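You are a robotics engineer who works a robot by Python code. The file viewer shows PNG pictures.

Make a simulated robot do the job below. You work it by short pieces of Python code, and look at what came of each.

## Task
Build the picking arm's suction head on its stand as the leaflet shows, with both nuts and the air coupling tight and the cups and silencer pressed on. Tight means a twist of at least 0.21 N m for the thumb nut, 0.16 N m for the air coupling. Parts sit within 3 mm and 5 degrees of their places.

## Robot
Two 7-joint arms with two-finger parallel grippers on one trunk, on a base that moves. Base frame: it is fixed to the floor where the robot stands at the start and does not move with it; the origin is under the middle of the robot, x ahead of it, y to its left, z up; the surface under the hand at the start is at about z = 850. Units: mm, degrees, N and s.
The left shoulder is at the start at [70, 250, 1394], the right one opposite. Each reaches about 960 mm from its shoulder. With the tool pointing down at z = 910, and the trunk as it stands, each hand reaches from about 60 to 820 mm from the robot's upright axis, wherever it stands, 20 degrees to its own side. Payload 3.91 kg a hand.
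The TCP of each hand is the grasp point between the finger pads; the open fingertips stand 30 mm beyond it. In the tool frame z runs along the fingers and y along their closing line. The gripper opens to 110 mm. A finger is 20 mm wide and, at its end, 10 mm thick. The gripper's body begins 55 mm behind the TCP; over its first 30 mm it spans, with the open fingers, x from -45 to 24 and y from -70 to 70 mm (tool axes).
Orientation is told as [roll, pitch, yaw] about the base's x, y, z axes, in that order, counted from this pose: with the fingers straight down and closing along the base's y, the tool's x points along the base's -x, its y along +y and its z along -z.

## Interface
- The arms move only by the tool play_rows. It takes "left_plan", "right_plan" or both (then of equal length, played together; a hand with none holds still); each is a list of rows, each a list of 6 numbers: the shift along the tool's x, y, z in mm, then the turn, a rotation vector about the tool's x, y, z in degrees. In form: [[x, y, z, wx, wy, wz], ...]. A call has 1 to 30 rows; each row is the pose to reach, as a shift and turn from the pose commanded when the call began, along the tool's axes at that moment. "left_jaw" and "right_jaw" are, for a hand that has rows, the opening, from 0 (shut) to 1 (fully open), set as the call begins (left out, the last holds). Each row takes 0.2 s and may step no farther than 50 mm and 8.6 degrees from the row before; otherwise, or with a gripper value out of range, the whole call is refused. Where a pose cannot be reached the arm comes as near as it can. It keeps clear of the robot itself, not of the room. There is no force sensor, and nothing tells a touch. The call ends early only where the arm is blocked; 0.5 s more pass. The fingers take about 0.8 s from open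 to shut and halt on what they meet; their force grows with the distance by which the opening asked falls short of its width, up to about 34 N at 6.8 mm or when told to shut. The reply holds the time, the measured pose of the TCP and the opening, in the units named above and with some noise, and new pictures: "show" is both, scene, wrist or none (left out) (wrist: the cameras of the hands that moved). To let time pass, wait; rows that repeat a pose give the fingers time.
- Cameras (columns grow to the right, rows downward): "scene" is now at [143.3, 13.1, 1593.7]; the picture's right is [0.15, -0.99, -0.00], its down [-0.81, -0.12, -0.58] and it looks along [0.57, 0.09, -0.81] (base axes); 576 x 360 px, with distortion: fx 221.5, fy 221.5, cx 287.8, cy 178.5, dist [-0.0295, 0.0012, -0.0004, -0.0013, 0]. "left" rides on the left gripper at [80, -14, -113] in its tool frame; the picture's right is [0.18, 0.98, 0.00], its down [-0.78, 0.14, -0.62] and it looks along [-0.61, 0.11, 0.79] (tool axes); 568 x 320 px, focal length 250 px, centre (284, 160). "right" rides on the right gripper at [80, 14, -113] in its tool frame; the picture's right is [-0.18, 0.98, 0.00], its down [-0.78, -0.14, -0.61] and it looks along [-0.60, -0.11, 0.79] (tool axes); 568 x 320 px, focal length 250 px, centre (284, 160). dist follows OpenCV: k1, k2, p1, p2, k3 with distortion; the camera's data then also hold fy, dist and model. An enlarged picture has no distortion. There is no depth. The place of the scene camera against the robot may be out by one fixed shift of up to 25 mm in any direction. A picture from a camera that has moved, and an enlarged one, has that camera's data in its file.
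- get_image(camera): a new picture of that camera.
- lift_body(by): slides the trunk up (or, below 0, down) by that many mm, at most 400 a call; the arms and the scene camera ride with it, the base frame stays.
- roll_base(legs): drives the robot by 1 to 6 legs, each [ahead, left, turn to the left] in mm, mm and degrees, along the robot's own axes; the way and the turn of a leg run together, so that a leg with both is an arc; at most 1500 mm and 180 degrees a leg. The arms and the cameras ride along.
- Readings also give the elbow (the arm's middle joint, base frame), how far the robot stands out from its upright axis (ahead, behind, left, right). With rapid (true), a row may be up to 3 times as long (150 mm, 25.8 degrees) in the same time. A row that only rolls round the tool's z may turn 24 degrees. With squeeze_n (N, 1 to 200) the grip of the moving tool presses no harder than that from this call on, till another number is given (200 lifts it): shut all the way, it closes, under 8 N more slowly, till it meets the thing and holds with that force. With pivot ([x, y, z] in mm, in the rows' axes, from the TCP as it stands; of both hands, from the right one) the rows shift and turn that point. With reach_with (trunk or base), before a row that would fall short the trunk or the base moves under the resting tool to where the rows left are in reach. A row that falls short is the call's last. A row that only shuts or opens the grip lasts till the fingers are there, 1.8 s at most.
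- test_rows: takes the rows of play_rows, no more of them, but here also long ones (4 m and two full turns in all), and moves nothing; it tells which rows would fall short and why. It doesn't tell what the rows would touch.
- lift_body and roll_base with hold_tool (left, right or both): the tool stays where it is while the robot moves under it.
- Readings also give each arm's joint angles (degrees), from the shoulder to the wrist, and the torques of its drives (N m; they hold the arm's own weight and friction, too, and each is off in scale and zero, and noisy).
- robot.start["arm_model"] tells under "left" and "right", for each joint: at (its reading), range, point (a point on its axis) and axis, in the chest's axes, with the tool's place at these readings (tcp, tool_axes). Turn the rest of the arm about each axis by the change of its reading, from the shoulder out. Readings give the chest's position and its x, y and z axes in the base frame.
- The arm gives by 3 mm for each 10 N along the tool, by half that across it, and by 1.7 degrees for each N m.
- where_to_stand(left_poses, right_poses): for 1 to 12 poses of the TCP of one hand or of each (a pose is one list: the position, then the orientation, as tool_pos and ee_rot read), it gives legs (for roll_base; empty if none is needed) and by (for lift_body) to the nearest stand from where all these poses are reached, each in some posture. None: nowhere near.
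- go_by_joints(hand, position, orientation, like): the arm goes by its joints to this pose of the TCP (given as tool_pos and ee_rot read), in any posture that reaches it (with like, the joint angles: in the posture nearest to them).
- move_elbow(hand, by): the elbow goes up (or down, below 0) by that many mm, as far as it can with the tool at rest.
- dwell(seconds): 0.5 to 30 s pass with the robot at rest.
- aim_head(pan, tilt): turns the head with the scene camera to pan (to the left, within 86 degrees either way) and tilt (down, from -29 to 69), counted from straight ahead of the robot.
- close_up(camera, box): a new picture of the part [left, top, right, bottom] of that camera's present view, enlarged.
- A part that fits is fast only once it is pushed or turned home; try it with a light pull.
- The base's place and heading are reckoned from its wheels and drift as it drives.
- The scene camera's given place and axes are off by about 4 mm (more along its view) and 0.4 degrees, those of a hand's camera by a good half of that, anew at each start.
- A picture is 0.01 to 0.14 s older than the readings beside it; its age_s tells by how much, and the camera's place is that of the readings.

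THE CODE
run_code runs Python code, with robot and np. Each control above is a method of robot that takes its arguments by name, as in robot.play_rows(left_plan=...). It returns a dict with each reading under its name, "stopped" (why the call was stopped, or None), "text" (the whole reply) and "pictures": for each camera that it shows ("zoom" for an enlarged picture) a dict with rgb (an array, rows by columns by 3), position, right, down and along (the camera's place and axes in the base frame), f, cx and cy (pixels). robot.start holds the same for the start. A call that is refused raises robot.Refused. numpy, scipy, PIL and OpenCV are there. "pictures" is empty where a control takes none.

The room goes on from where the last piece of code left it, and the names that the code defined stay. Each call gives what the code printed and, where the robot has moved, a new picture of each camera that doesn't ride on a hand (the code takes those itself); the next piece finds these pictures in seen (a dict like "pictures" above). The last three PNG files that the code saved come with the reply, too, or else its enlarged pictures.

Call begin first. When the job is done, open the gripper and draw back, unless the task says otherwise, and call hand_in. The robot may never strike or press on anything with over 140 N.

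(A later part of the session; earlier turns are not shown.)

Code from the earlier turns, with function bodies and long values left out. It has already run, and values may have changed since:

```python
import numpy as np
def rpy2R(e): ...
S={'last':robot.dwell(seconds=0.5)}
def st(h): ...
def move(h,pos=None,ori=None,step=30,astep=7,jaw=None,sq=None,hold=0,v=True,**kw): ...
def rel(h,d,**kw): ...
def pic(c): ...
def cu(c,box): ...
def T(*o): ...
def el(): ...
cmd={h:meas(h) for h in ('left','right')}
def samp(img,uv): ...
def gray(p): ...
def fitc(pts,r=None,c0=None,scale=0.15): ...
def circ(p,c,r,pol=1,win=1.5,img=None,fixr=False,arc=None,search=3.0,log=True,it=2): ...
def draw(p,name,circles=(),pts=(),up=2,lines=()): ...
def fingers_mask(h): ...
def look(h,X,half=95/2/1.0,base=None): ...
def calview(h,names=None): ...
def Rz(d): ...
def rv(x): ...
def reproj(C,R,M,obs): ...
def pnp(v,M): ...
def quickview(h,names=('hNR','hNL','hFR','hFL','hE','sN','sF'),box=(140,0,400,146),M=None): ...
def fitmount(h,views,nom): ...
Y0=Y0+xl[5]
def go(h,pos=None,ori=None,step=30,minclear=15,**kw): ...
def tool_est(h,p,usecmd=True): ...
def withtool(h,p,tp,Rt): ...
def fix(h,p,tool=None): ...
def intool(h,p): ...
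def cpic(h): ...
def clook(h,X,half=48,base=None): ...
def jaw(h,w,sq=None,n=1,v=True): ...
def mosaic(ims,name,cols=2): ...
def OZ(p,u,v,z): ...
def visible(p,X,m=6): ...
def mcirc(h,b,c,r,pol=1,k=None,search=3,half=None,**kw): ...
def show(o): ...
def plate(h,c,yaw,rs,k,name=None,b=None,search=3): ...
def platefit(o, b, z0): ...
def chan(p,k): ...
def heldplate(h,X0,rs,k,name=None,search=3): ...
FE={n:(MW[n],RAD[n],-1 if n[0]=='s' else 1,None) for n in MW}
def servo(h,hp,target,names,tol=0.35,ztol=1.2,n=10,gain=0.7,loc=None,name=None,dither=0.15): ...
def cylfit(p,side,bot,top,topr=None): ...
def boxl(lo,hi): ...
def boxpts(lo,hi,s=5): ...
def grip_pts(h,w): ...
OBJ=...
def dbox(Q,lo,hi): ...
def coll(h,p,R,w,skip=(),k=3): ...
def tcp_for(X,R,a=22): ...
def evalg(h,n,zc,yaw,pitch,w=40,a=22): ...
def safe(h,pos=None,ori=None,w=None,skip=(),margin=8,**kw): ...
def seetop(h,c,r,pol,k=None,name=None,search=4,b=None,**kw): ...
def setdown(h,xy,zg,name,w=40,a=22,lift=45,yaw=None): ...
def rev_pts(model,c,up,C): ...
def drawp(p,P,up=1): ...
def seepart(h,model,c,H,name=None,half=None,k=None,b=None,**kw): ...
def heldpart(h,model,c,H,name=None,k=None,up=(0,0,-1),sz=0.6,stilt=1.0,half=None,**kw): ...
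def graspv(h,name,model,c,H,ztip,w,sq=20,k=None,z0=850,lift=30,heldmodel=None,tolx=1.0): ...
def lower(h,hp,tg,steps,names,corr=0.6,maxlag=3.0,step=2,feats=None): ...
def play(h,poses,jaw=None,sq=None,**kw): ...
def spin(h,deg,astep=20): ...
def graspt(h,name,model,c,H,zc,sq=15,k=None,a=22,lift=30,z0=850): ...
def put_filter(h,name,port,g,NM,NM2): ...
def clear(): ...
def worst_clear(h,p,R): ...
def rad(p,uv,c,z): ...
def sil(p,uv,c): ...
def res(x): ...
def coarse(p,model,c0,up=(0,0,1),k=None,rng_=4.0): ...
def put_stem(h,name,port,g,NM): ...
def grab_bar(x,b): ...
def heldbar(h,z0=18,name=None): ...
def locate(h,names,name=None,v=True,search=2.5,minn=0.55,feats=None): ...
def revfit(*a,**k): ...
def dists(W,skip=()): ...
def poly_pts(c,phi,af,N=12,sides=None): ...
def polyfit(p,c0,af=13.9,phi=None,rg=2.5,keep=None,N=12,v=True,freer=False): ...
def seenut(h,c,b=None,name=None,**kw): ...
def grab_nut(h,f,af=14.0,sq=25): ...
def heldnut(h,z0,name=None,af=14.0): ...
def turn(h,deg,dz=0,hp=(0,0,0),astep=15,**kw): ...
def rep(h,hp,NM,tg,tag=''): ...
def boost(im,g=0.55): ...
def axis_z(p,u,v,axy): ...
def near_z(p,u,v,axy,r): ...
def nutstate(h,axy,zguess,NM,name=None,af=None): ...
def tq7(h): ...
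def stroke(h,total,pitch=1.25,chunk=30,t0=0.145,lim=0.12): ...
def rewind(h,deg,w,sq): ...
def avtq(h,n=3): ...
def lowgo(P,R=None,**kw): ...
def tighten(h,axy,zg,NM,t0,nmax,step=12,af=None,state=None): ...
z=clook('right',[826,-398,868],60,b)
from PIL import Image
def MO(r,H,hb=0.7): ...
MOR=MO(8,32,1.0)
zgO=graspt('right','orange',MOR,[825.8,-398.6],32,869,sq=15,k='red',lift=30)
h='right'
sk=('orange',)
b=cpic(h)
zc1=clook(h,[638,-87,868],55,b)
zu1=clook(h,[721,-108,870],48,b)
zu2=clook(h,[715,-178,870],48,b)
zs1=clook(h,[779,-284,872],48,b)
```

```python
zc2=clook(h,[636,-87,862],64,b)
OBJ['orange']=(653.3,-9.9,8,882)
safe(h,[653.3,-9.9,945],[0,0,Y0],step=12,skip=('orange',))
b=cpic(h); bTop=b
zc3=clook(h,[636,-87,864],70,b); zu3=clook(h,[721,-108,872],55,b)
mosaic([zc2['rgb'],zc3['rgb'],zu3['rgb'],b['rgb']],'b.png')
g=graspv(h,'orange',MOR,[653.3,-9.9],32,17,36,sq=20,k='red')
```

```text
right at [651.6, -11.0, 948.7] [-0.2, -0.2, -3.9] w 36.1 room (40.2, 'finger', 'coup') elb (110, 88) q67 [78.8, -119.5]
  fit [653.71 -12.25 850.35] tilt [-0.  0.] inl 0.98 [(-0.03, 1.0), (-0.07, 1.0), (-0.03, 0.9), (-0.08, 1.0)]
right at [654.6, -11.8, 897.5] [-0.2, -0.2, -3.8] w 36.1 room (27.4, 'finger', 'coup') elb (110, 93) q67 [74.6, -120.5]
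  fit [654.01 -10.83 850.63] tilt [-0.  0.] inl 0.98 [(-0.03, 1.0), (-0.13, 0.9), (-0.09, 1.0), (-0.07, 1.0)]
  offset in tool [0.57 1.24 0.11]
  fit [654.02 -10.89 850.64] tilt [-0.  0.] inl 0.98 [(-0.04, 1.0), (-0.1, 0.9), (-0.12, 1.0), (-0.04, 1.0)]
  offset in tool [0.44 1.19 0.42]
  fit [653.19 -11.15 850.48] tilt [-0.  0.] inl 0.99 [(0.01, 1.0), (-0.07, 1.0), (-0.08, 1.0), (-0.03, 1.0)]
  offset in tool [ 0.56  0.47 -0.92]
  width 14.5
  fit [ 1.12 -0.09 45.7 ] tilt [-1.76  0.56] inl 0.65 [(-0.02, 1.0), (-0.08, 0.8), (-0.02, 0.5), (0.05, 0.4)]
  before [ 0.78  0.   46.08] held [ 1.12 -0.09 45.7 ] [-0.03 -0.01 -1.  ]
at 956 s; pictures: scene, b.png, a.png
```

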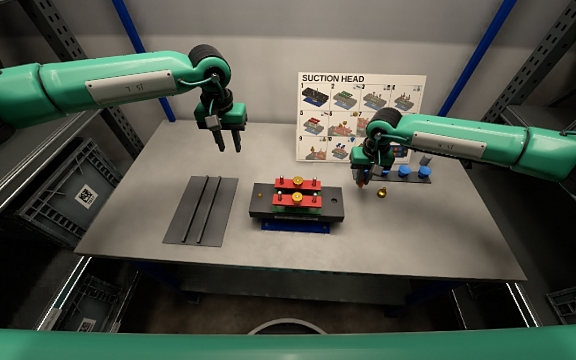

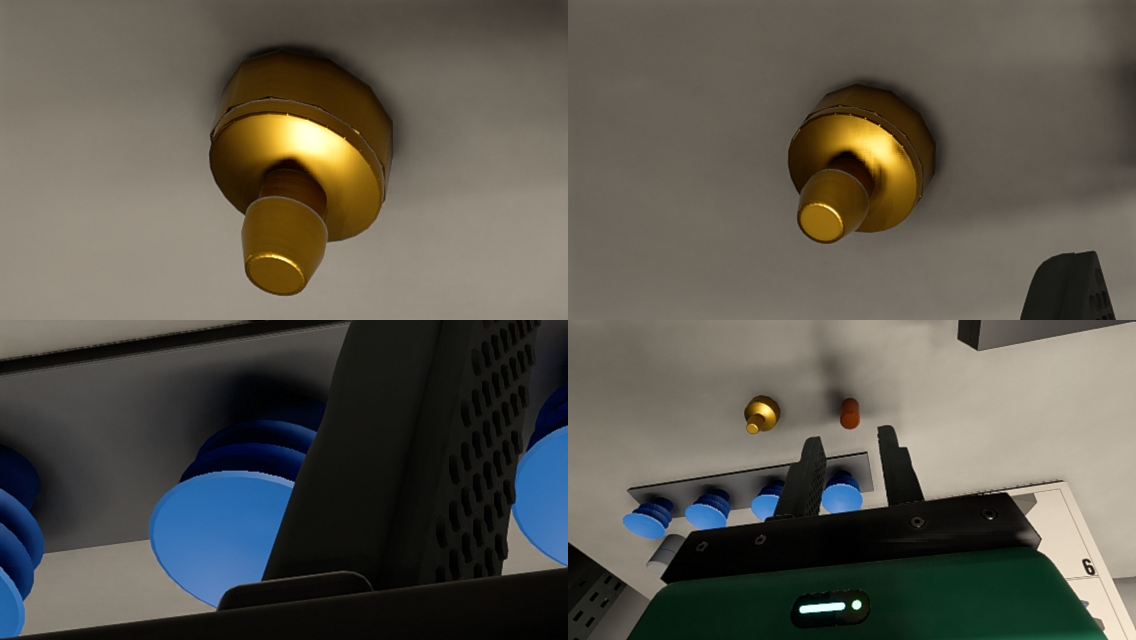

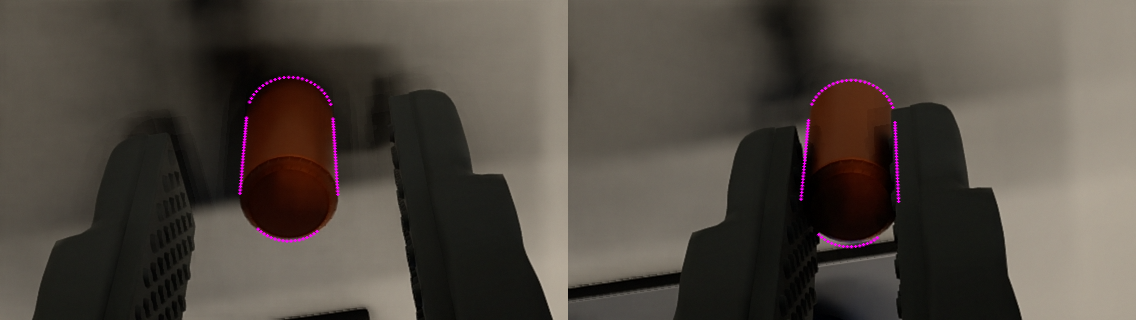

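```python
MORH=[('arc',8,1.0,-66,66,-1),('sil',8,3,11,1,-1),('sil',8,3,11,-1,-1),('arc',8,30,150,210,-1)]
g=heldpart(h,MORH,[0.9,0,46.0],32,k='red',stilt=0.6); hpO=g['c'].copy()
hE=FE['hE'][0]
safe(h,np.r_[cmd[h][0][:2],1010],step=20,skip=('orange',))
safe(h,[hE[0]+1,hE[1],1010],step=20,skip=('orange',))
safe(h,[hE[0]+1,hE[1],995],step=10,skip=('orange',))
b=cpic(h); o,zz=mcirc(h,b,hE,8.7,1,None); print(show(o))
mosaic([g['im'],b['rgb'],draw(zz,None,[(o['c'],o['r'])],up=1),boost(zz['rgb'])],'a.png')
T_=locate(h,['hE','sN','sF'])
```

```text
fit [ 1.11 -0.03 45.84] tilt [-0.3   0.17] inl 0.73 [(-0.03, 1.0), (-0.12, 0.7), (0.24, 0.3), (-0.1, 0.5)]
right at [651.3, -10.4, 1012.4] [0.0, 0.1, -3.5] w 14.5 room (47.5, 'finger', 'cup1') elb (110, 83) q67 [84.5, -119.8]
right at [561.9, 92.8, 1013.8] [0.0, 0.1, -3.7] w 14.5 room (29.7, 'finger', 'bars') elb (110, 123) q67 [84.9, -98.0]
right at [562.0, 92.2, 997.5] [0.0, 0.1, -3.7] w 14.5 room (23.9, 'finger', 'bars') elb (110, 125) q67 [83.8, -97.9]
[563.06  92.75 928.  ] r 8.75 rms 0.17 n 0.72
  loc ['hE', 'sN', 'sF'] tool [561.79  93.08 997.57] vs est [-0.07  0.9  -0.34  0.11  0.04 -0.16] res [1.7 1.2 0.7]
at 961 s; pictures: scene, a.png
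```

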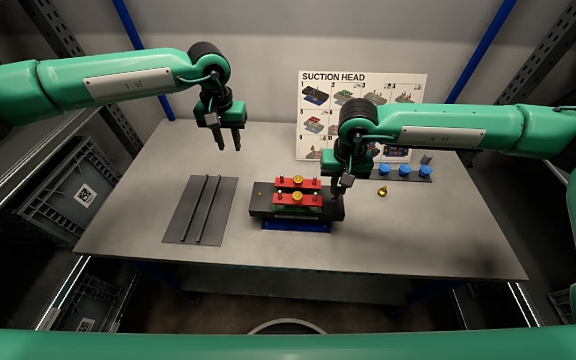

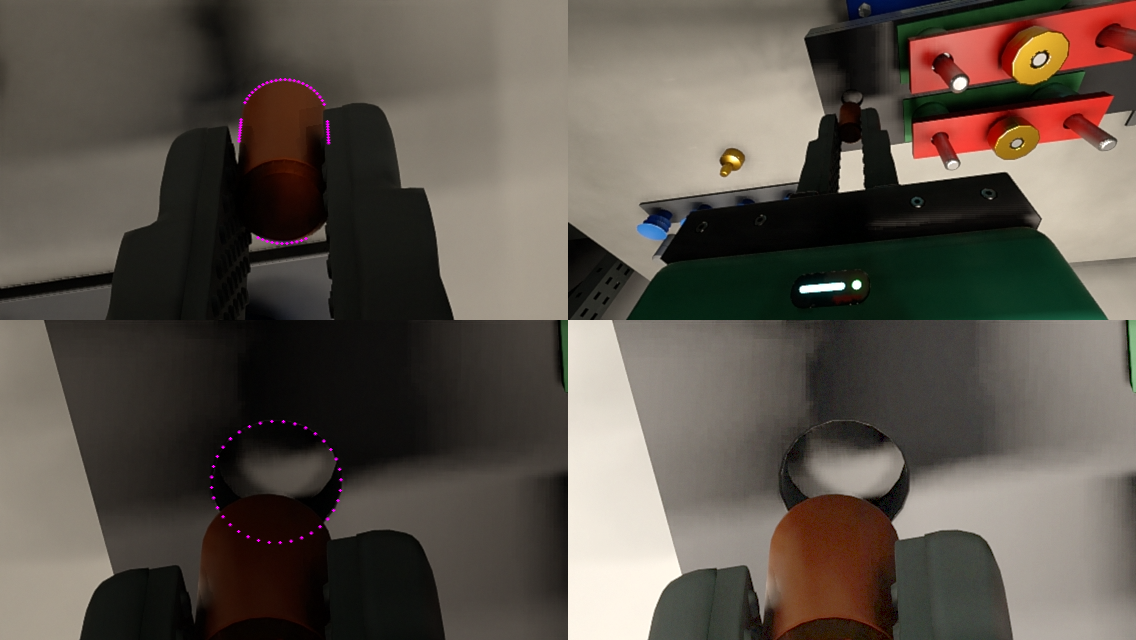

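```python
NMS=['hE','sN','sF']
e=servo(h,hpO,hE+[0,0,12],NMS)
e=servo(h,hpO,hE+[0,0,3],NMS,tol=0.25)
b=cpic(h); zz=clook(h,hE+[0,0,5],55,b); mosaic([boost(draw(zz,None,[(hE,8.7)],up=1)),b['rgb']],'a.png'); print(S['loc'][0],S['nloc'])
```

```text
servo 6 first [  1.88   0.77 -11.97] last [ 0.43 -0.07  0.29] n 2
  servo 10 first [ 0.77 -0.18 -8.51] last [-1.11  0.82  0.77] n 2
[565.    92.95 976.06] 2
at 968 s; pictures: scene, a.png
```

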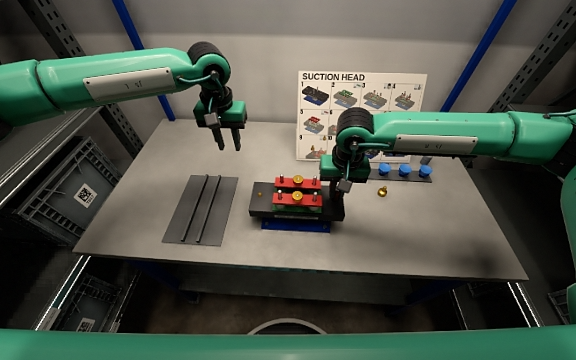

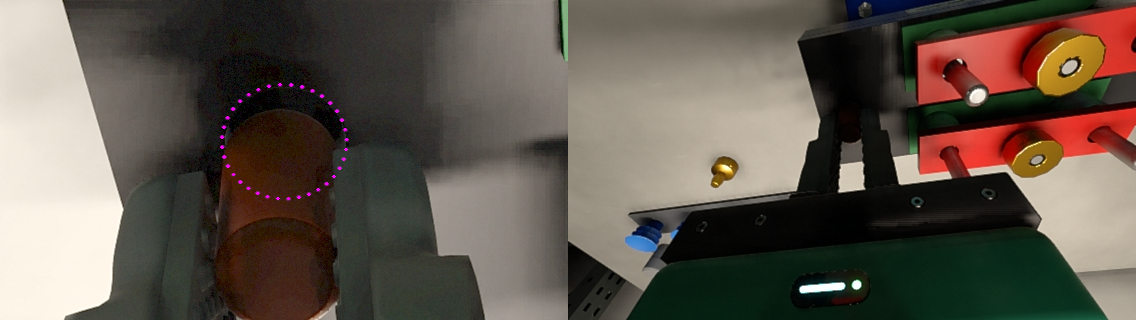

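```python
for i in range(4):
    tp,Rt=locate(h,NMS); print('   base err',hE+[0,0,3]-(tp+Rt@hpO))
def rimrel(h,c,r,hp,arc,pol=1,k=None,n=2,name=None):
    out=[]
    for i in range(n):
        b=cpic(h); tp,Rt=b['tool']; z=clook(h,c,48,b); o=circ(z,c,r,pol=pol,img=chan(z,k),search=2.5,arc=arc,fixr=True,win=0.8)
        if o is None: continue
        out.append(o['c']-(tp+Rt@hp)); print('   rim',show(o),'rel',out[-1])
    if name: mosaic([boost(draw(z,None,[(o['c'],o['r'])],up=1)),boost(z['rgb'])],name)
    return np.mean(out,0)
rimrel(h,hE,8.7,hpO,(100,260),name='a.png',n=3)
```

```text
loc ['sN', 'sF'] tool [565.    92.95 976.06] vs est [-0.2   0.04  0.21  0.01  0.01 -0.02] res [0.4 0.4]
   base err [-1.11  0.81  0.78]
  loc ['sN', 'sF'] tool [565.    92.95 976.07] vs est [-0.2   0.03  0.21  0.01  0.01 -0.01] res [0.4 0.4]
   base err [-1.11  0.82  0.77]
  loc ['sN', 'sF'] tool [565.    92.95 976.06] vs est [-0.2   0.03  0.21  0.01  0.01 -0.01] res [0.4 0.4]
   base err [-1.11  0.82  0.77]
  loc ['sN', 'sF'] tool [565.    92.95 976.06] vs est [-0.2   0.03  0.21  0.01  0.01 -0.02] res [0.4 0.4]
   base err [-1.11  0.81  0.77]
   rim [563.34  93.9  928.  ] r 8.70 rms 0.13 n 0.81 rel [-0.73  0.88 -2.02]
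   rim [563.35  93.88 928.  ] r 8.70 rms 0.12 n 0.79 rel [-0.72  0.87 -2.02]
   rim [563.35  93.91 928.  ] r 8.70 rms 0.12 n 0.77 rel [-0.72  0.89 -2.02]
at 968 s; pictures: a.png
```

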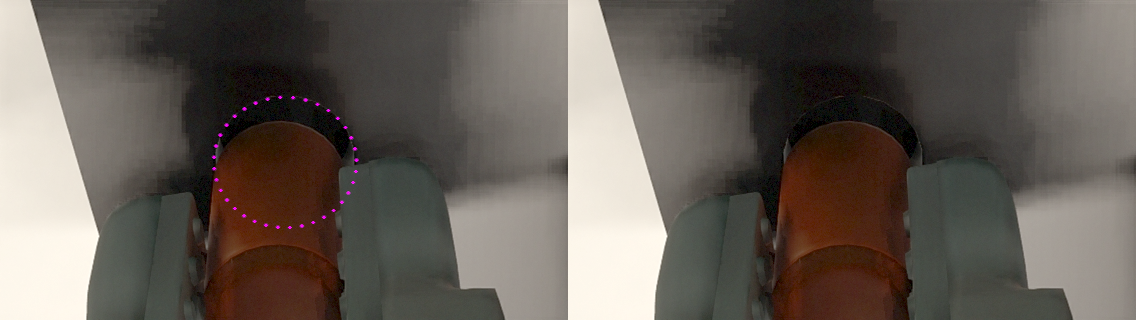

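```python
tgE=hE+[0.2,0,0]
for i in range(5):
    tp,Rt=locate(h,NMS,v=False); e=(tgE-(tp+Rt@hpO))[:2]; print(e,(tp+Rt@hpO)[2])
    if np.linalg.norm(e)<0.5: break
    rel(h,[e[0]*0.5,e[1]*0.5,0],step=2,v=False)
P,lag=lower(h,hpO,tgE,[2,2,2,2,2,2,2],NMS,corr=0.3,maxlag=2.5)
b=cpic(h); zz=clook(h,hE+[0,0,5],55,b); mosaic([boost(draw(zz,None,[(hE,8.7)],up=1)),b['rgb']],'a.png')
```

```text
[-0.91  0.82] 930.228307502141
[ 0.12 -0.12] 930.2113070984892
  base z 927.42 xy err [-0.08 -1.13] lag -0.79 n 2 w 14.5 tq [13.82, -0.29, 7.19, -1.06, 0.43, 0.25, -0.17]
  base z 925.50 xy err [-0.12 -0.62] lag -0.71 n 2 w 14.5 tq [13.47, -1.1, 7.94, -1.72, 0.39, 0.21, -0.09]
  base z 924.83 xy err [-0.04 -0.48] lag 0.62 n 2 w 14.5 tq [12.53, 0.55, 7.59, -1.08, 0.37, 0.02, -0.19]
  base z 921.53 xy err [0.69 0.55] lag -0.68 n 2 w 14.5 tq [13.88, 0.29, 7.49, -0.34, 0.57, 0.27, -0.29]
  base z 919.89 xy err [ 0.49 -0.25] lag -0.32 n 2 w 14.5 tq [13.77, -0.93, 6.92, -1.66, 0.2, 0.26, -0.03]
  base z 918.58 xy err [ 0.36 -0.08] lag 0.37 n 2 w 14.5 tq [12.57, 0.94, 5.69, -0.88, 0.3, 0.46, -0.1]
  base z 918.57 xy err [0.41 0.1 ] lag 2.36 n 2 w 14.5 tq [12.31, -0.68, 6.01, -1.04, 0.27, 0.21, -0.14]
at 973 s; pictures: scene, a.png
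```

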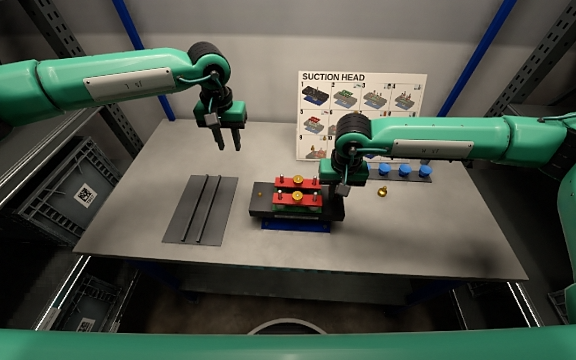

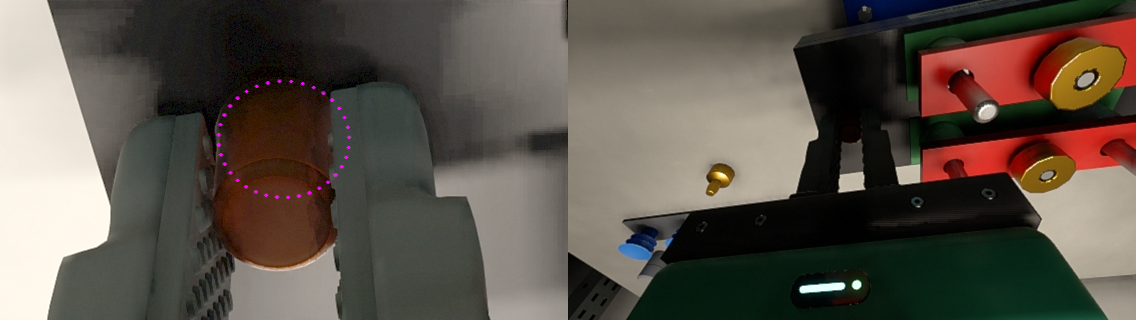

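```python
P,lag=lower(h,hpO,tgE,[1.5,1.5],NMS,corr=0.0,maxlag=6)
g=heldpart(h,[('arc',6.5,32,-180,174,0),('arc',8,30,-50,50,0),('arc',8,30,150,210,-1)],hpO,32,k=None,stilt=0.6,name='b.png')
rel(h,[0,0,lag-0.3],step=2,v=False)
jaw(h,30,v=False)
safe(h,cmd[h][0]+[0,0,30],step=8,skip=('orange',))
OBJ['orange']=(hE[0],hE[1],8,950)
MORI=[('arc',6.5,32,130,230,-1),('sil',8,13,29,1,-1),('sil',8,13,29,-1,-1)]
b=cpic(h); zz=clook(h,hE+[0,0,10],55,b)
mosaic([boost(draw(zz,None,[(hE,8.7),(hE+[0,0,22],6.5),(hE+[0,0,20],8)],up=1)),b['rgb']],'a.png')
```

```text
base z 918.50 xy err [0.35 0.07] lag 1.43 n 2 w 14.5 tq [10.85, -0.21, 4.97, -3.07, -0.35, -0.07, -0.23]
  base z 918.46 xy err [ 0.14 -0.  ] lag 2.88 n 2 w 14.5 tq [9.39, -1.16, 2.73, -4.07, -0.7, -0.34, -0.2]
  fit [ 1.1  -0.08 45.79] tilt [ 0.11 -0.07] inl 0.81 [(-0.04, 0.8), (0.1, 0.8), (-0.15, 0.7)]
Traceback (most recent call last):
  File "code142", line 5, in <module>
    safe(h,cmd[h][0]+[0,0,30],step=8,skip=('orange',))
    ~~~~^^^^^^^^^^^^^^^^^^^^^^^^^^^^^^^^^^^^^^^^^^^^^^
  File "code49", line 6, in safe
    if c[0]<margin: raise Stop(f'path too close {c}')
                    ^^^^^^^^^^^^^^^^^^^^^^^^^^^^^^^^^
Stop: path too close (7.7, 'finger', 'stand')
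at 976 s; pictures: scene, b.png
```

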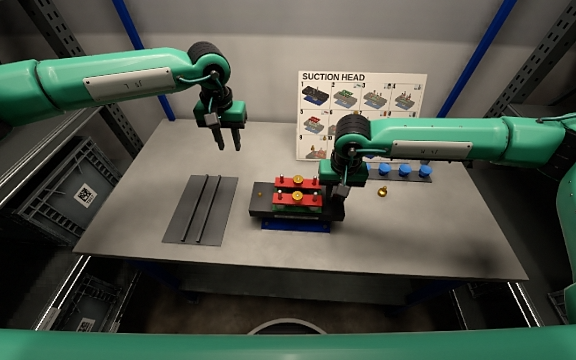

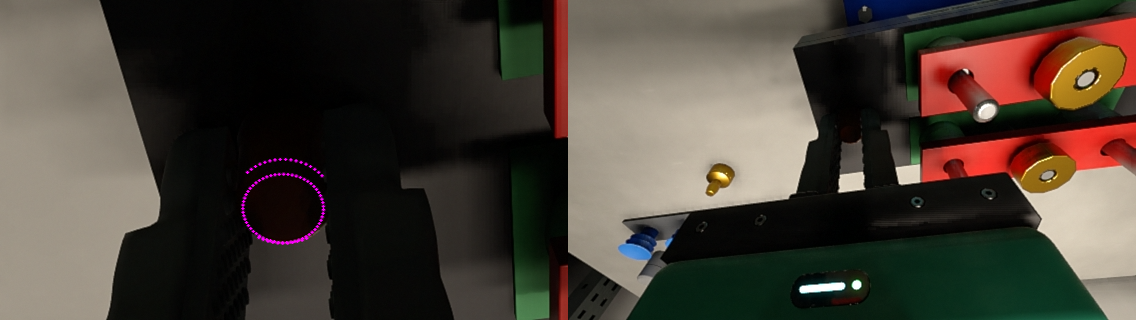

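```python
safe(h,cmd[h][0]+[0,0,35],step=8,skip=('orange',),margin=4)
OBJ['orange']=(hE[0],hE[1],8,950)
b=cpic(h); zz=clook(h,hE+[0,0,10],55,b)
mosaic([boost(draw(zz,None,[(hE,8.7),(hE+[0,0,22],6.5),(hE+[0,0,20],8)],up=1)),b['rgb']],'a.png')
Image.fromarray(boost(zz['rgb'])).resize((1136,640),Image.LANCZOS).save('b.png')
T_=locate(h,['sN','sF']); print(b['tool'][0])
o,_=seetop(h,hE+[0,0,22],6.5,0,k=None,b=b)
for yaw,pitch in [(0,0),(-10,0),(-20,0),(-30,0),(-45,0),(0,-10),(0,-15),(-20,-10),(-20,-15),(-90,0)]:
    evalg(h,'sil',882,yaw,pitch,w=46)
```

```text
right at [564.8, 95.0, 995.9] [0.0, 0.2, -3.7] w 29.5 room (9.4, 'finger', 'stand') elb (110, 130) q67 [84.1, -98.1]
  loc ['sN', 'sF'] tool [564.23  94.08 995.74] vs est [-0.5  -0.6   0.11  0.    0.01 -0.02] res [0.6 0.7]
[564.73  94.68 995.63]
  top [563.49  94.74 950.  ] r 6.48 rms 0.03 n 0.92 tool [564.73  94.68 995.63]
sil 0 0 [(21.3, 'finger', 'leaflet'), (23.6, 'body', 'leaflet'), (39.9, 'finger', 'cup4')] elbow,reach [ 86. 703.]
sil -10 0 [(17.9, 'body', 'leaflet'), (21.4, 'finger', 'leaflet'), (45.0, 'finger', 'cup4')] elbow,reach [ 86. 703.]
sil -20 0 [(11.9, 'body', 'leaflet'), (22.5, 'finger', 'leaflet'), (49.2, 'finger', 'cup4')] elbow,reach [ 86. 703.]
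sil -30 0 [(14.6, 'body', 'leaflet'), (21.6, 'finger', 'leaflet'), (51.3, 'finger', 'cup4')] elbow,reach [ 86. 703.]
sil -45 0 [(16.7, 'body', 'leaflet'), (22.1, 'finger', 'leaflet'), (45.0, 'finger', 'cup4')] elbow,reach [ 86. 703.]
sil 0 -10 [(23.3, 'finger', 'leaflet'), (33.4, 'body', 'leaflet'), (37.3, 'finger', 'cup4')] elbow,reach [ 55. 671.]
sil 0 -15 [(24.5, 'finger', 'leaflet'), (35.8, 'finger', 'cup4'), (39.6, 'body', 'leaflet')] elbow,reach [ 42. 656.]
sil -20 -10 [(22.5, 'finger', 'leaflet'), (22.8, 'body', 'leaflet'), (46.5, 'finger', 'cup4')] elbow,reach [ 58. 668.]
sil -20 -15 [(22.6, 'finger', 'leaflet'), (28.9, 'body', 'leaflet'), (45.0, 'finger', 'cup4')] elbow,reach [ 47. 652.]
sil -90 0 [(23.2, 'finger', 'cup4'), (30.0, 'body', 'leaflet'), (37.0, 'cam', 'leaflet')] elbow,reach [ 86. 703.]
at 977 s; pictures: scene, a.png, b.png
```

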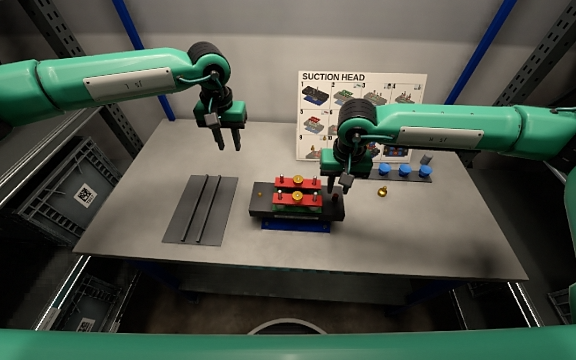

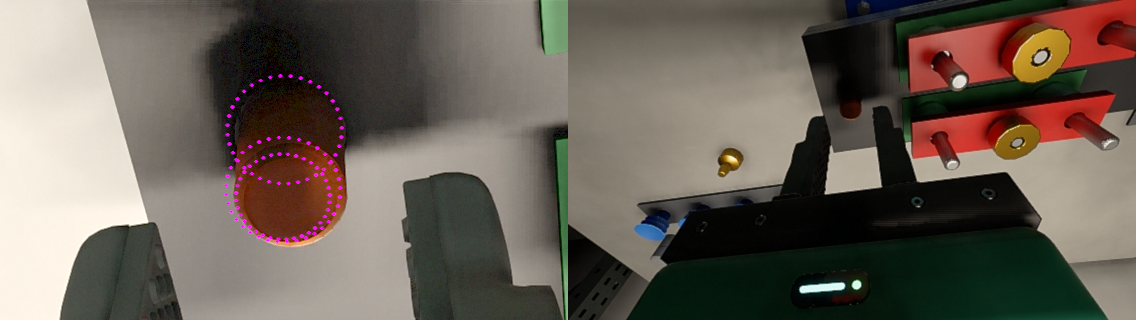

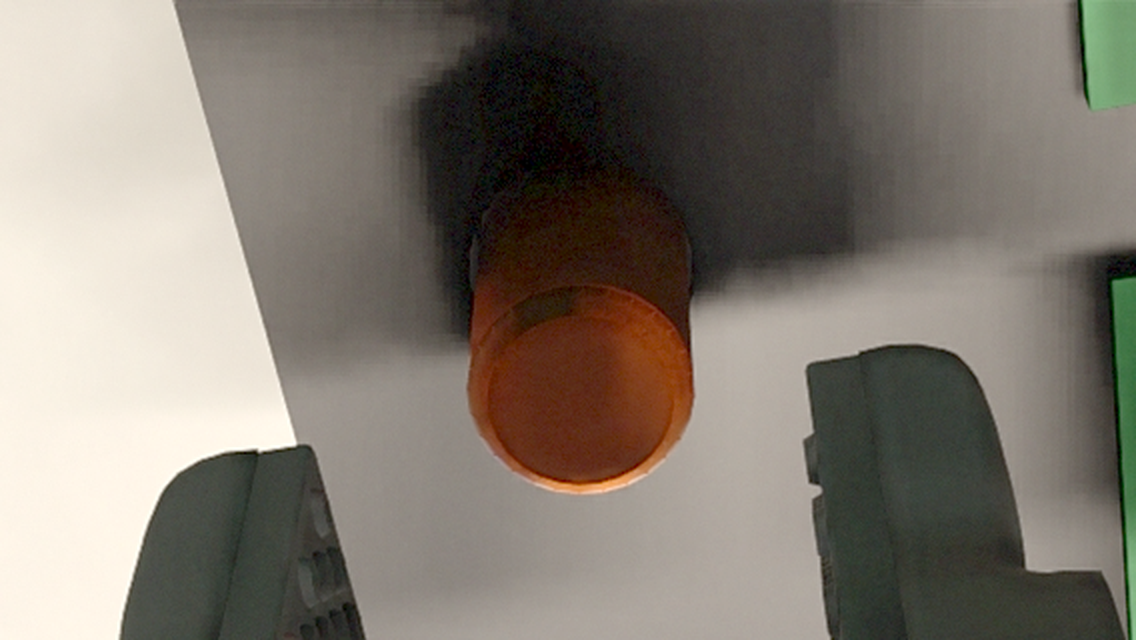

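```python
FE['or']=(np.array([563.0,94.1,950.0]),6.5,0,None)
safe(h,[564,90,1015],step=15)
safe(h,[650,-60,1015],[0,0,0],step=25,jaw=46)
safe(h,[720,-270,1000],step=25)
bS1=cpic(h); zs2=clook(h,[779,-284,872],60,bS1)
safe(h,[779,-284.3,965],step=15,skip=('sil',))
bS2=cpic(h); zs3=clook(h,[779,-284,872],70,bS2)
mosaic([boost(zs2['rgb']),boost(zs3['rgb']),bS1['rgb'],bS2['rgb']],'a.png')
Image.fromarray(boost(zs3['rgb'])).resize((1136,640),Image.LANCZOS).save('b.png')
```

```text
right at [561.3, 87.9, 1016.4] [0.0, 0.2, -3.7] w 29.5 room (21.5, 'finger', 'bars') elb (110, 121) q67 [85.7, -98.5]
right at [651.2, -61.0, 1018.6] [0.0, 0.0, -0.2] w 45.8 room (31.4, 'finger', 'bars') elb (109, 51) q67 [85.2, -128.9]
right at [718.4, -270.7, 1003.7] [0.1, 0.1, -0.2] w 45.8 room (83.0, 'finger', 'cup4') elb (110, 20) q67 [83.7, -162.1]
right at [777.3, -283.9, 969.3] [0.1, 0.1, -0.2] w 45.8 room (37.6, 'finger', 'leaflet') elb (112, 62) q67 [80.5, -170.5]
at 984 s; pictures: scene, a.png, b.png
```

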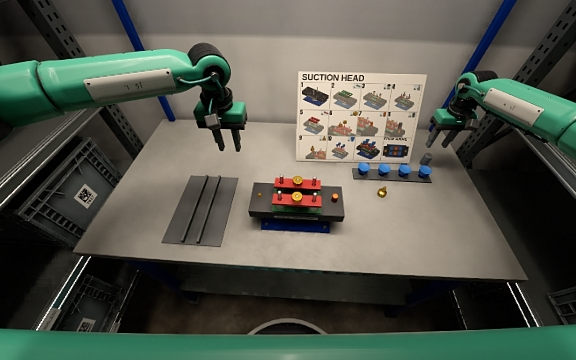

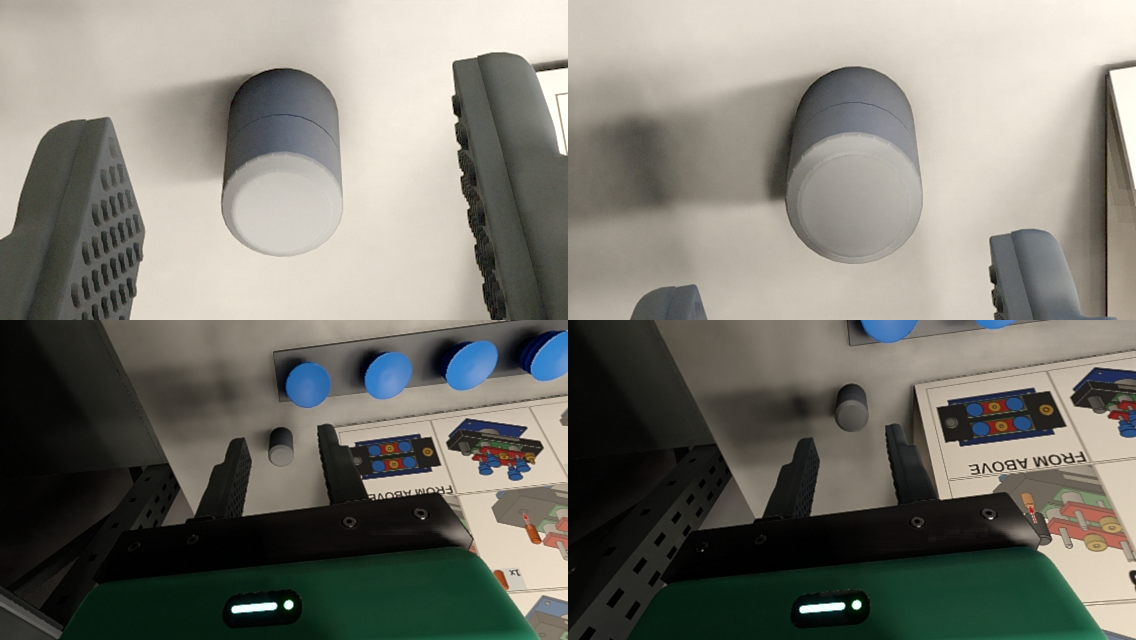

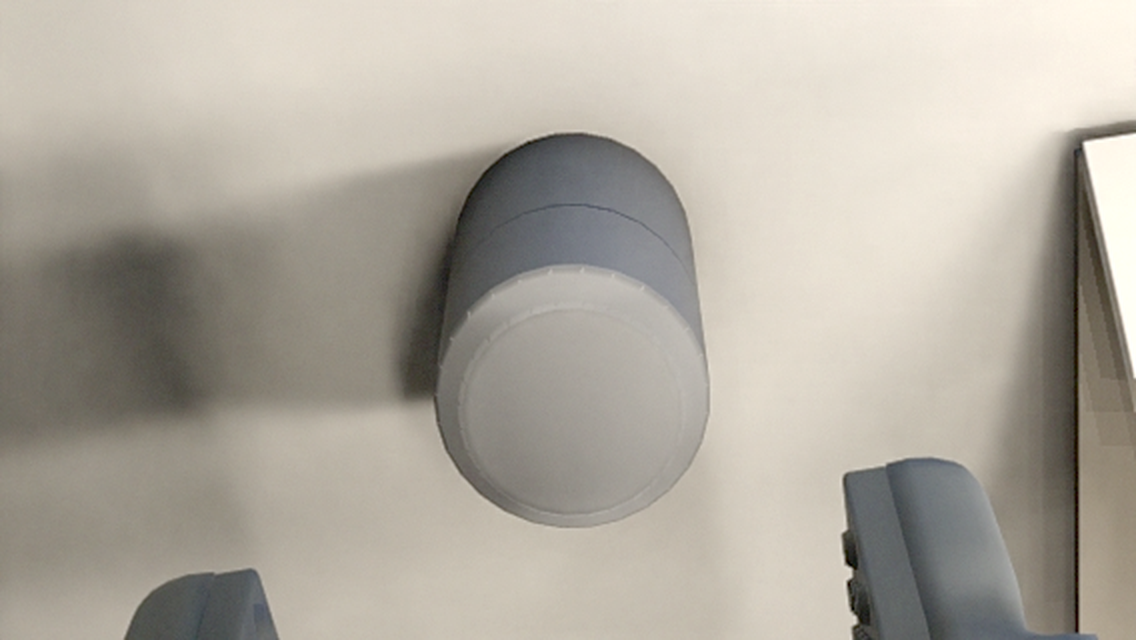

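```python
for zz in (zs2,zs3):
    for r in (12.5,13,13.5,14):
        m=[('arc',r,0,-70,70,1),('sil',r,3,36,1,0),('sil',r,3,36,-1,0)]
        f=revfit(zz,m,[779,-284.3,850],wins=(3,1),sz=0.01,v=True)
print(S['last']['right_elbow'] if 'right_elbow' in S['last'] else S['last'].keys())
```

```text
fit [ 778.3  -285.54  850.  ] tilt [-0. -0.] inl 0.84 [(0.03, 0.5), (-0.01, 1.0), (0.03, 0.9)]
  fit [ 778.72 -285.17  850.  ] tilt [-0. -0.] inl 0.86 [(0.0, 0.5), (0.01, 1.0), (0.07, 1.0)]
  fit [ 778.93 -284.63  850.  ] tilt [0. 0.] inl 0.91 [(0.04, 0.8), (-0.05, 1.0), (-0.02, 0.9)]
  fit [ 779.54 -284.36  850.  ] tilt [-0. -0.] inl 1.0 [(0.01, 1.0), (0.03, 1.0), (0.02, 1.0)]
  fit [ 776.53 -282.07  850.  ] tilt [-0. -0.] inl 0.88 [(-0.02, 0.8), (0.0, 0.9), (-0.01, 1.0)]
  fit [ 779.22 -282.63  850.  ] tilt [ 0. -0.] inl 0.83 [(0.1, 0.5), (-0.03, 0.9), (-0.03, 1.0)]
  fit [ 779.53 -283.13  850.  ] tilt [-0. -0.] inl 0.88 [(0.0, 0.7), (0.07, 0.9), (-0.02, 1.0)]
  fit [ 779.83 -283.66  850.  ] tilt [0. 0.] inl 0.98 [(0.04, 1.0), (-0.02, 0.9), (-0.02, 1.0)]
[409.1, -323.4, 1223.7]
at 984 s; pictures: none, as the robot has not moved
```

```python
for zz in (zs2,zs3):
    for Hs in (39,40,41,42,43):
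        m=[('arc',14,0,-70,70,1),('sil',14,3,36,1,0),('sil',14,3,36,-1,0),('arc',14,Hs,-50,50,-1)]
        print(Hs,end=''); f=revfit(zz,m,[779.5,-284,850],wins=(1,),sz=0.01,v=True)
for p in [(779,-284,1000),(779,-284,960),(760,-200,1000),(760,-200,970),(740,-120,970),(720,-80,970),(690,-30,980),(650,10,1000),(600,60,1020)]:
    print(p,np.round(worst_clear(h,p,rpy2R([0,0,-10]))),coll(h,np.array(p,float),rpy2R([0,0,-10]),28,('sil','table'),1)[0])
```

```text
39  fit [ 779.52 -284.36  850.  ] tilt [ 0. -0.] inl 0.9 [(0.02, 1.0), (0.03, 1.0), (0.02, 1.0), (-0.11, 0.4)]
40  fit [ 779.61 -284.38  850.  ] tilt [-0. -0.] inl 0.91 [(-0.06, 1.0), (0.02, 1.0), (-0.01, 1.0), (0.25, 0.4)]
41  fit [ 779.61 -284.38  850.  ] tilt [-0. -0.] inl 0.97 [(-0.04, 1.0), (0.02, 1.0), (-0.01, 1.0), (0.09, 0.8)]
42  fit [ 779.48 -284.35  850.  ] tilt [ 0. -0.] inl 1.0 [(0.03, 1.0), (0.02, 1.0), (0.03, 1.0), (-0.1, 1.0)]
43  fit [ 779.49 -284.36  850.  ] tilt [ 0. -0.] inl 1.0 [(0.02, 1.0), (0.03, 1.0), (0.02, 1.0), (-0.04, 1.0)]
39  fit [ 779.81 -283.66  850.  ] tilt [0. 0.] inl 0.88 [(0.05, 1.0), (-0.02, 0.9), (-0.02, 1.0), (-0.07, 0.4)]
40  fit [ 779.89 -283.67  850.  ] tilt [-0.  0.] inl 0.83 [(-0.04, 1.0), (-0.06, 0.9), (-0.02, 1.0), (0.21, 0.0)]
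41  fit [ 779.88 -283.66  850.  ] tilt [-0.  0.] inl 0.98 [(-0.02, 1.0), (-0.05, 0.9), (-0.02, 1.0), (0.05, 1.0)]
42  fit [ 779.72 -283.64  850.  ] tilt [ 0. -0.] inl 0.98 [(0.12, 1.0), (-0.01, 0.9), (-0.02, 1.0), (-0.12, 1.0)]
43  fit [ 779.85 -283.67  850.  ] tilt [-0.  0.] inl 0.98 [(0.01, 1.0), (-0.02, 0.9), (-0.03, 1.0), (0.04, 1.0)]
(779, -284, 1000) [ 72. 689.] (54.5, 'finger', 'leaflet')
(779, -284, 960) [ 76. 694.] (41.6, 'finger', 'leaflet')
(760, -200, 1000) [ 72. 644.] (60.5, 'finger', 'leaflet')
(760, -200, 970) [ 74. 647.] (46.0, 'finger', 'leaflet')
(740, -120, 970) [ 86. 611.] (53.0, 'finger', 'cup2')
(720, -80, 970) [ 91. 586.] (53.0, 'finger', 'cup1')
(690, -30, 980) [ 98. 553.] (63.9, 'finger', 'cup1')
(650, 10, 1000) [101. 512.] (57.5, 'finger', 'stand')
(600, 60, 1020) [116. 467.] (47.0, 'finger', 'orange')
at 984 s; pictures: none, as the robot has not moved
```

```python
MSIL=[('arc',14,0,-70,70,1),('sil',14,3,38,1,0),('sil',14,3,38,-1,0),('arc',14,41.1,-50,50,-1),('arc',14,41.1,140,220,0)]
MSILH=[('arc',14,0,-50,50,0),('arc',14,41.1,-50,50,-1),('arc',14,41.1,140,220,0),('arc',11,44,120,240,0)]
safe(h,[779.6,-284,960],[0,0,-8],step=10,skip=('sil',))
g=graspv(h,'sil',MSIL,[779.6,-284],44,22,46,sq=25,heldmodel=MSILH,lift=25)
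print(clear())
```

```text
right at [777.9, -284.4, 963.8] [0.3, -0.1, -8.0] w 45.8 room (33.7, 'finger', 'leaflet') elb (112, 63) q67 [79.9, -162.8]
  fit [ 779.57 -284.46  850.24] tilt [-0. -0.] inl 0.99 [(-0.04, 1.0), (0.02, 1.0), (0.02, 1.0), (0.01, 1.0), (-0.19, 1.0)]
right at [780.4, -285.4, 902.7] [0.3, -0.1, -8.0] w 45.8 room (14.4, 'body', 'leaflet') elb (112, 77) q67 [74.7, -164.9]
  fit [ 779.39 -284.46  850.37] tilt [-0.  0.] inl 0.95 [(-0.05, 1.0), (0.04, 0.9), (0.02, 0.9), (-0.0, 1.0), (-0.19, 1.0)]
  offset in tool [1.51 0.42 0.21]
  fit [ 778.74 -283.9   850.27] tilt [0. 0.] inl 0.86 [(-0.02, 1.0), (0.01, 1.0), (0.07, 0.8), (-0.04, 1.0), (-0.21, 0.2)]
  offset in tool [ 0.44  0.25 -0.52]
  width 27.3
  fit [ 1.07  0.21 50.45] tilt [0.11 0.11] inl 0.97 [(0.0, 1.0), (-0.04, 1.0), (-0.02, 1.0), (-0.16, 0.9)]
  before [ 0.46  0.   51.48] held [ 1.07  0.21 50.45] [ 0. -0. -1.]
(112, 74)
at 990 s; pictures: scene, a.png
```

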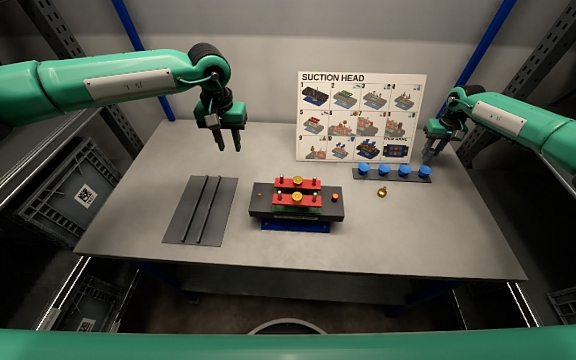

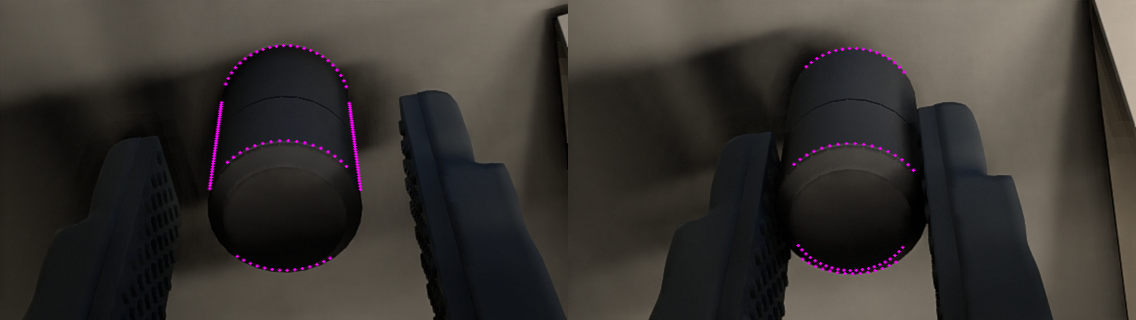

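```python
sk=('sil',)
safe(h,[779,-284,975],step=12,skip=sk)
safe(h,[760,-200,980],step=20,skip=sk)
safe(h,[730,-100,985],step=25,skip=sk)
safe(h,[650,10,1020],[0,0,Y0],step=25,skip=sk)
g=heldpart(h,MSILH[:3]+[('sil',14,2,14,1,0),('sil',14,2,14,-1,0)],[0.7,0.1,51.1],44,sz=0.4,stilt=0.6); hpS=g['c'].copy()
safe(h,[564,94,1030],step=20,skip=sk)
del OBJ['sil']
b=cpic(h); zz=clook(h,hE+[0,0,30],70,b)
T_=locate(h,['or','sN','sF'],name='b.png')
mosaic([g['im'],boost(zz['rgb']),b['rgb']],'a.png')
```

```text
right at [779.5, -283.6, 978.8] [-0.1, 0.2, -8.0] w 27.3 room (32.7, 'body', 'leaflet') elb (112, 64) q67 [82.0, -162.6]
right at [758.7, -198.4, 985.0] [-0.1, 0.1, -8.0] w 27.3 room (38.3, 'finger', 'leaflet') elb (110, 63) q67 [81.7, -148.8]
right at [726.6, -101.7, 990.0] [-0.1, 0.2, -8.0] w 27.3 room (55.0, 'finger', 'leaflet') elb (110, 74) q67 [82.6, -133.9]
right at [649.6, 10.0, 1024.4] [-0.3, -0.3, -3.8] w 27.3 room (70.9, 'finger', 'cup2') elb (110, 89) q67 [85.3, -116.8]
  fit [ 0.67  0.25 50.95] tilt [0.32 0.25] inl 0.95 [(0.01, 1.0), (-0.04, 1.0), (-0.1, 0.9), (0.07, 0.9), (0.01, 0.8)]
right at [563.0, 94.8, 1032.6] [0.2, 0.1, -3.9] w 27.3 room (35.1, 'finger', 'pinFR') elb (111, 125) q67 [85.2, -97.9]
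  loc ['sN', 'sF'] tool [ 562.92   94.63 1031.95] vs est [-0.32 -0.04  0.08  0.    0.01 -0.01] res [0.3 0.3]
at 999 s; pictures: scene, b.png, a.png
```

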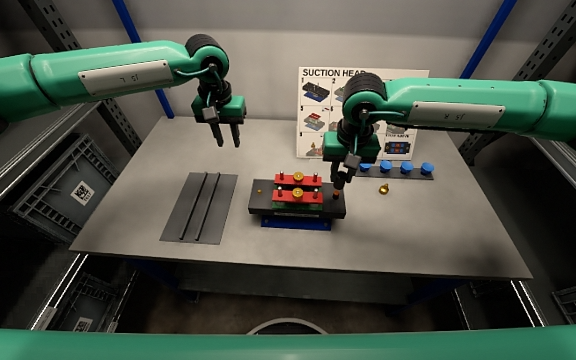

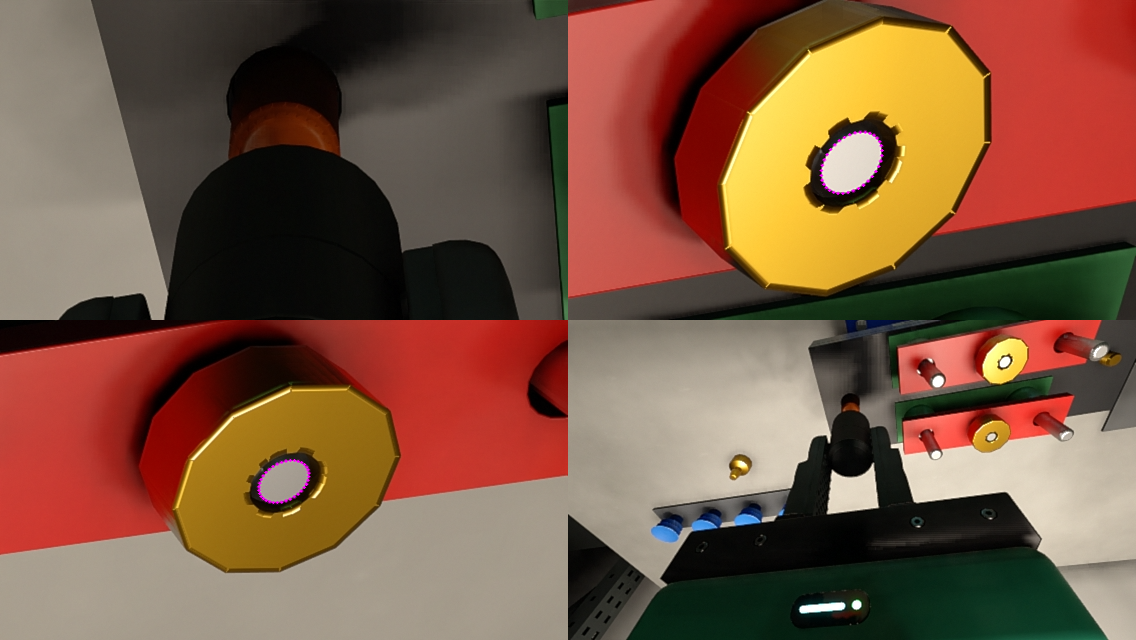

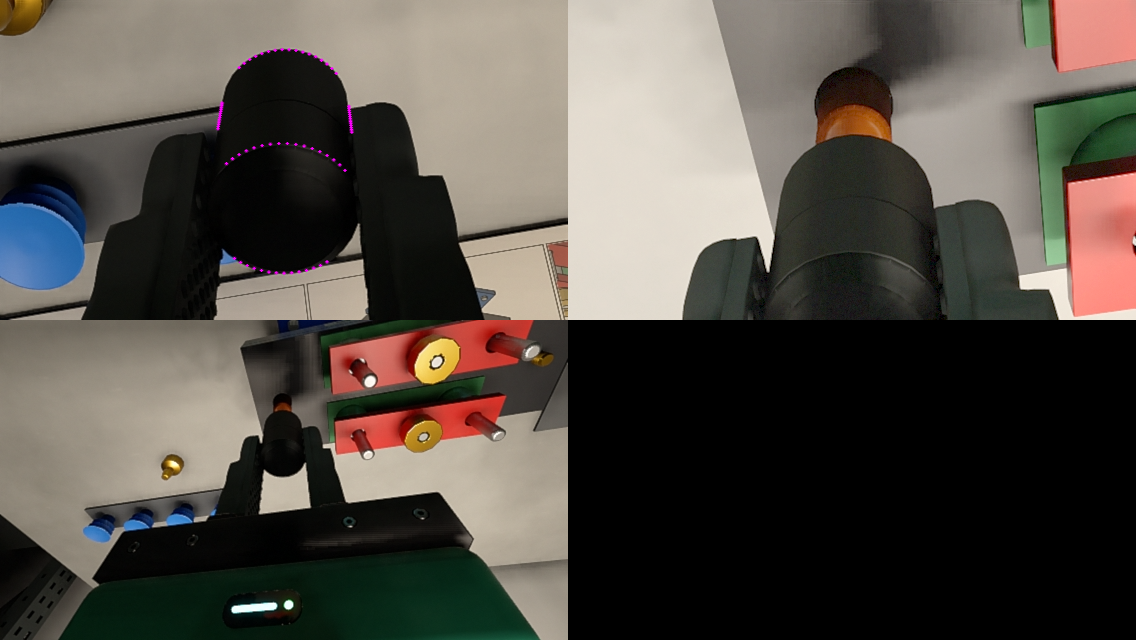

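```python
NMS=['sN','sF']; tgS=np.array([562.9,94.0,928.0])
e=servo(h,hpS,tgS+[0,0,34],NMS,tol=0.5,gain=0.6)
e=servo(h,hpS,tgS+[0,0,25.5],NMS,tol=0.4,gain=0.5,n=6)
P,lag=lower(h,hpS,tgS,[2,2,2,2,3,3,3,2,2,2],NMS,corr=0.3,maxlag=2.5)
b=cpic(h); zz=clook(h,hE+[0,0,15],70,b); mosaic([boost(zz['rgb']),b['rgb']],'a.png')
```

```text
servo 3 first [  0.72  -1.07 -19.01] last [-0.41 -0.23 -0.86] n 2
  servo 6 first [-0.41 -0.23 -9.36] last [ 0.56 -0.05 -0.8 ] n 2
  base z 953.02 xy err [ 0.33 -0.82] lag 0.73 n 2 w 27.3 tq [12.74, -0.66, 7.51, -2.17, 0.27, 0.32, -0.14]
  base z 950.77 xy err [ 0.22 -0.65] lag 0.47 n 2 w 27.3 tq [13.12, -1.24, 7.96, -2.43, 0.37, 0.17, -0.08]
  base z 948.42 xy err [0.56 0.29] lag 0.13 n 2 w 27.3 tq [12.73, -0.27, 7.04, -2.74, 0.34, 0.23, -0.18]
  base z 946.69 xy err [ 0.43 -0.58] lag 0.39 n 2 w 27.3 tq [13.57, -1.28, 7.7, -2.31, 0.16, 0.36, -0.1]
  base z 942.92 xy err [-0.02 -0.81] lag -0.38 n 2 w 27.3 tq [13.56, -1.72, 7.1, -2.23, 0.31, 0.19, -0.09]
  base z 939.68 xy err [-0.15 -0.09] lag -0.61 n 2 w 27.3 tq [14.33, -2.17, 7.41, -1.99, 0.53, 0.41, 0.0]
  base z 937.11 xy err [-0.16 -0.18] lag -0.18 n 2 w 27.3 tq [13.56, -1.03, 7.27, -1.06, 0.26, 0.2, -0.21]
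  base z 934.87 xy err [-0.29 -0.26] lag -0.43 n 2 w 27.3 tq [12.97, -1.09, 7.24, -2.2, 0.17, 0.31, -0.18]
  base z 932.73 xy err [-0.38  0.47] lag -0.57 n 2 w 27.3 tq [13.66, -1.56, 7.75, -1.92, 0.35, 0.27, -0.2]
  base z 931.28 xy err [-0.16  0.23] lag -0.01 n 2 w 27.3 tq [13.44, -1.8, 7.38, -2.47, 0.43, 0.35, -0.23]
at 1010 s; pictures: scene, a.png
```

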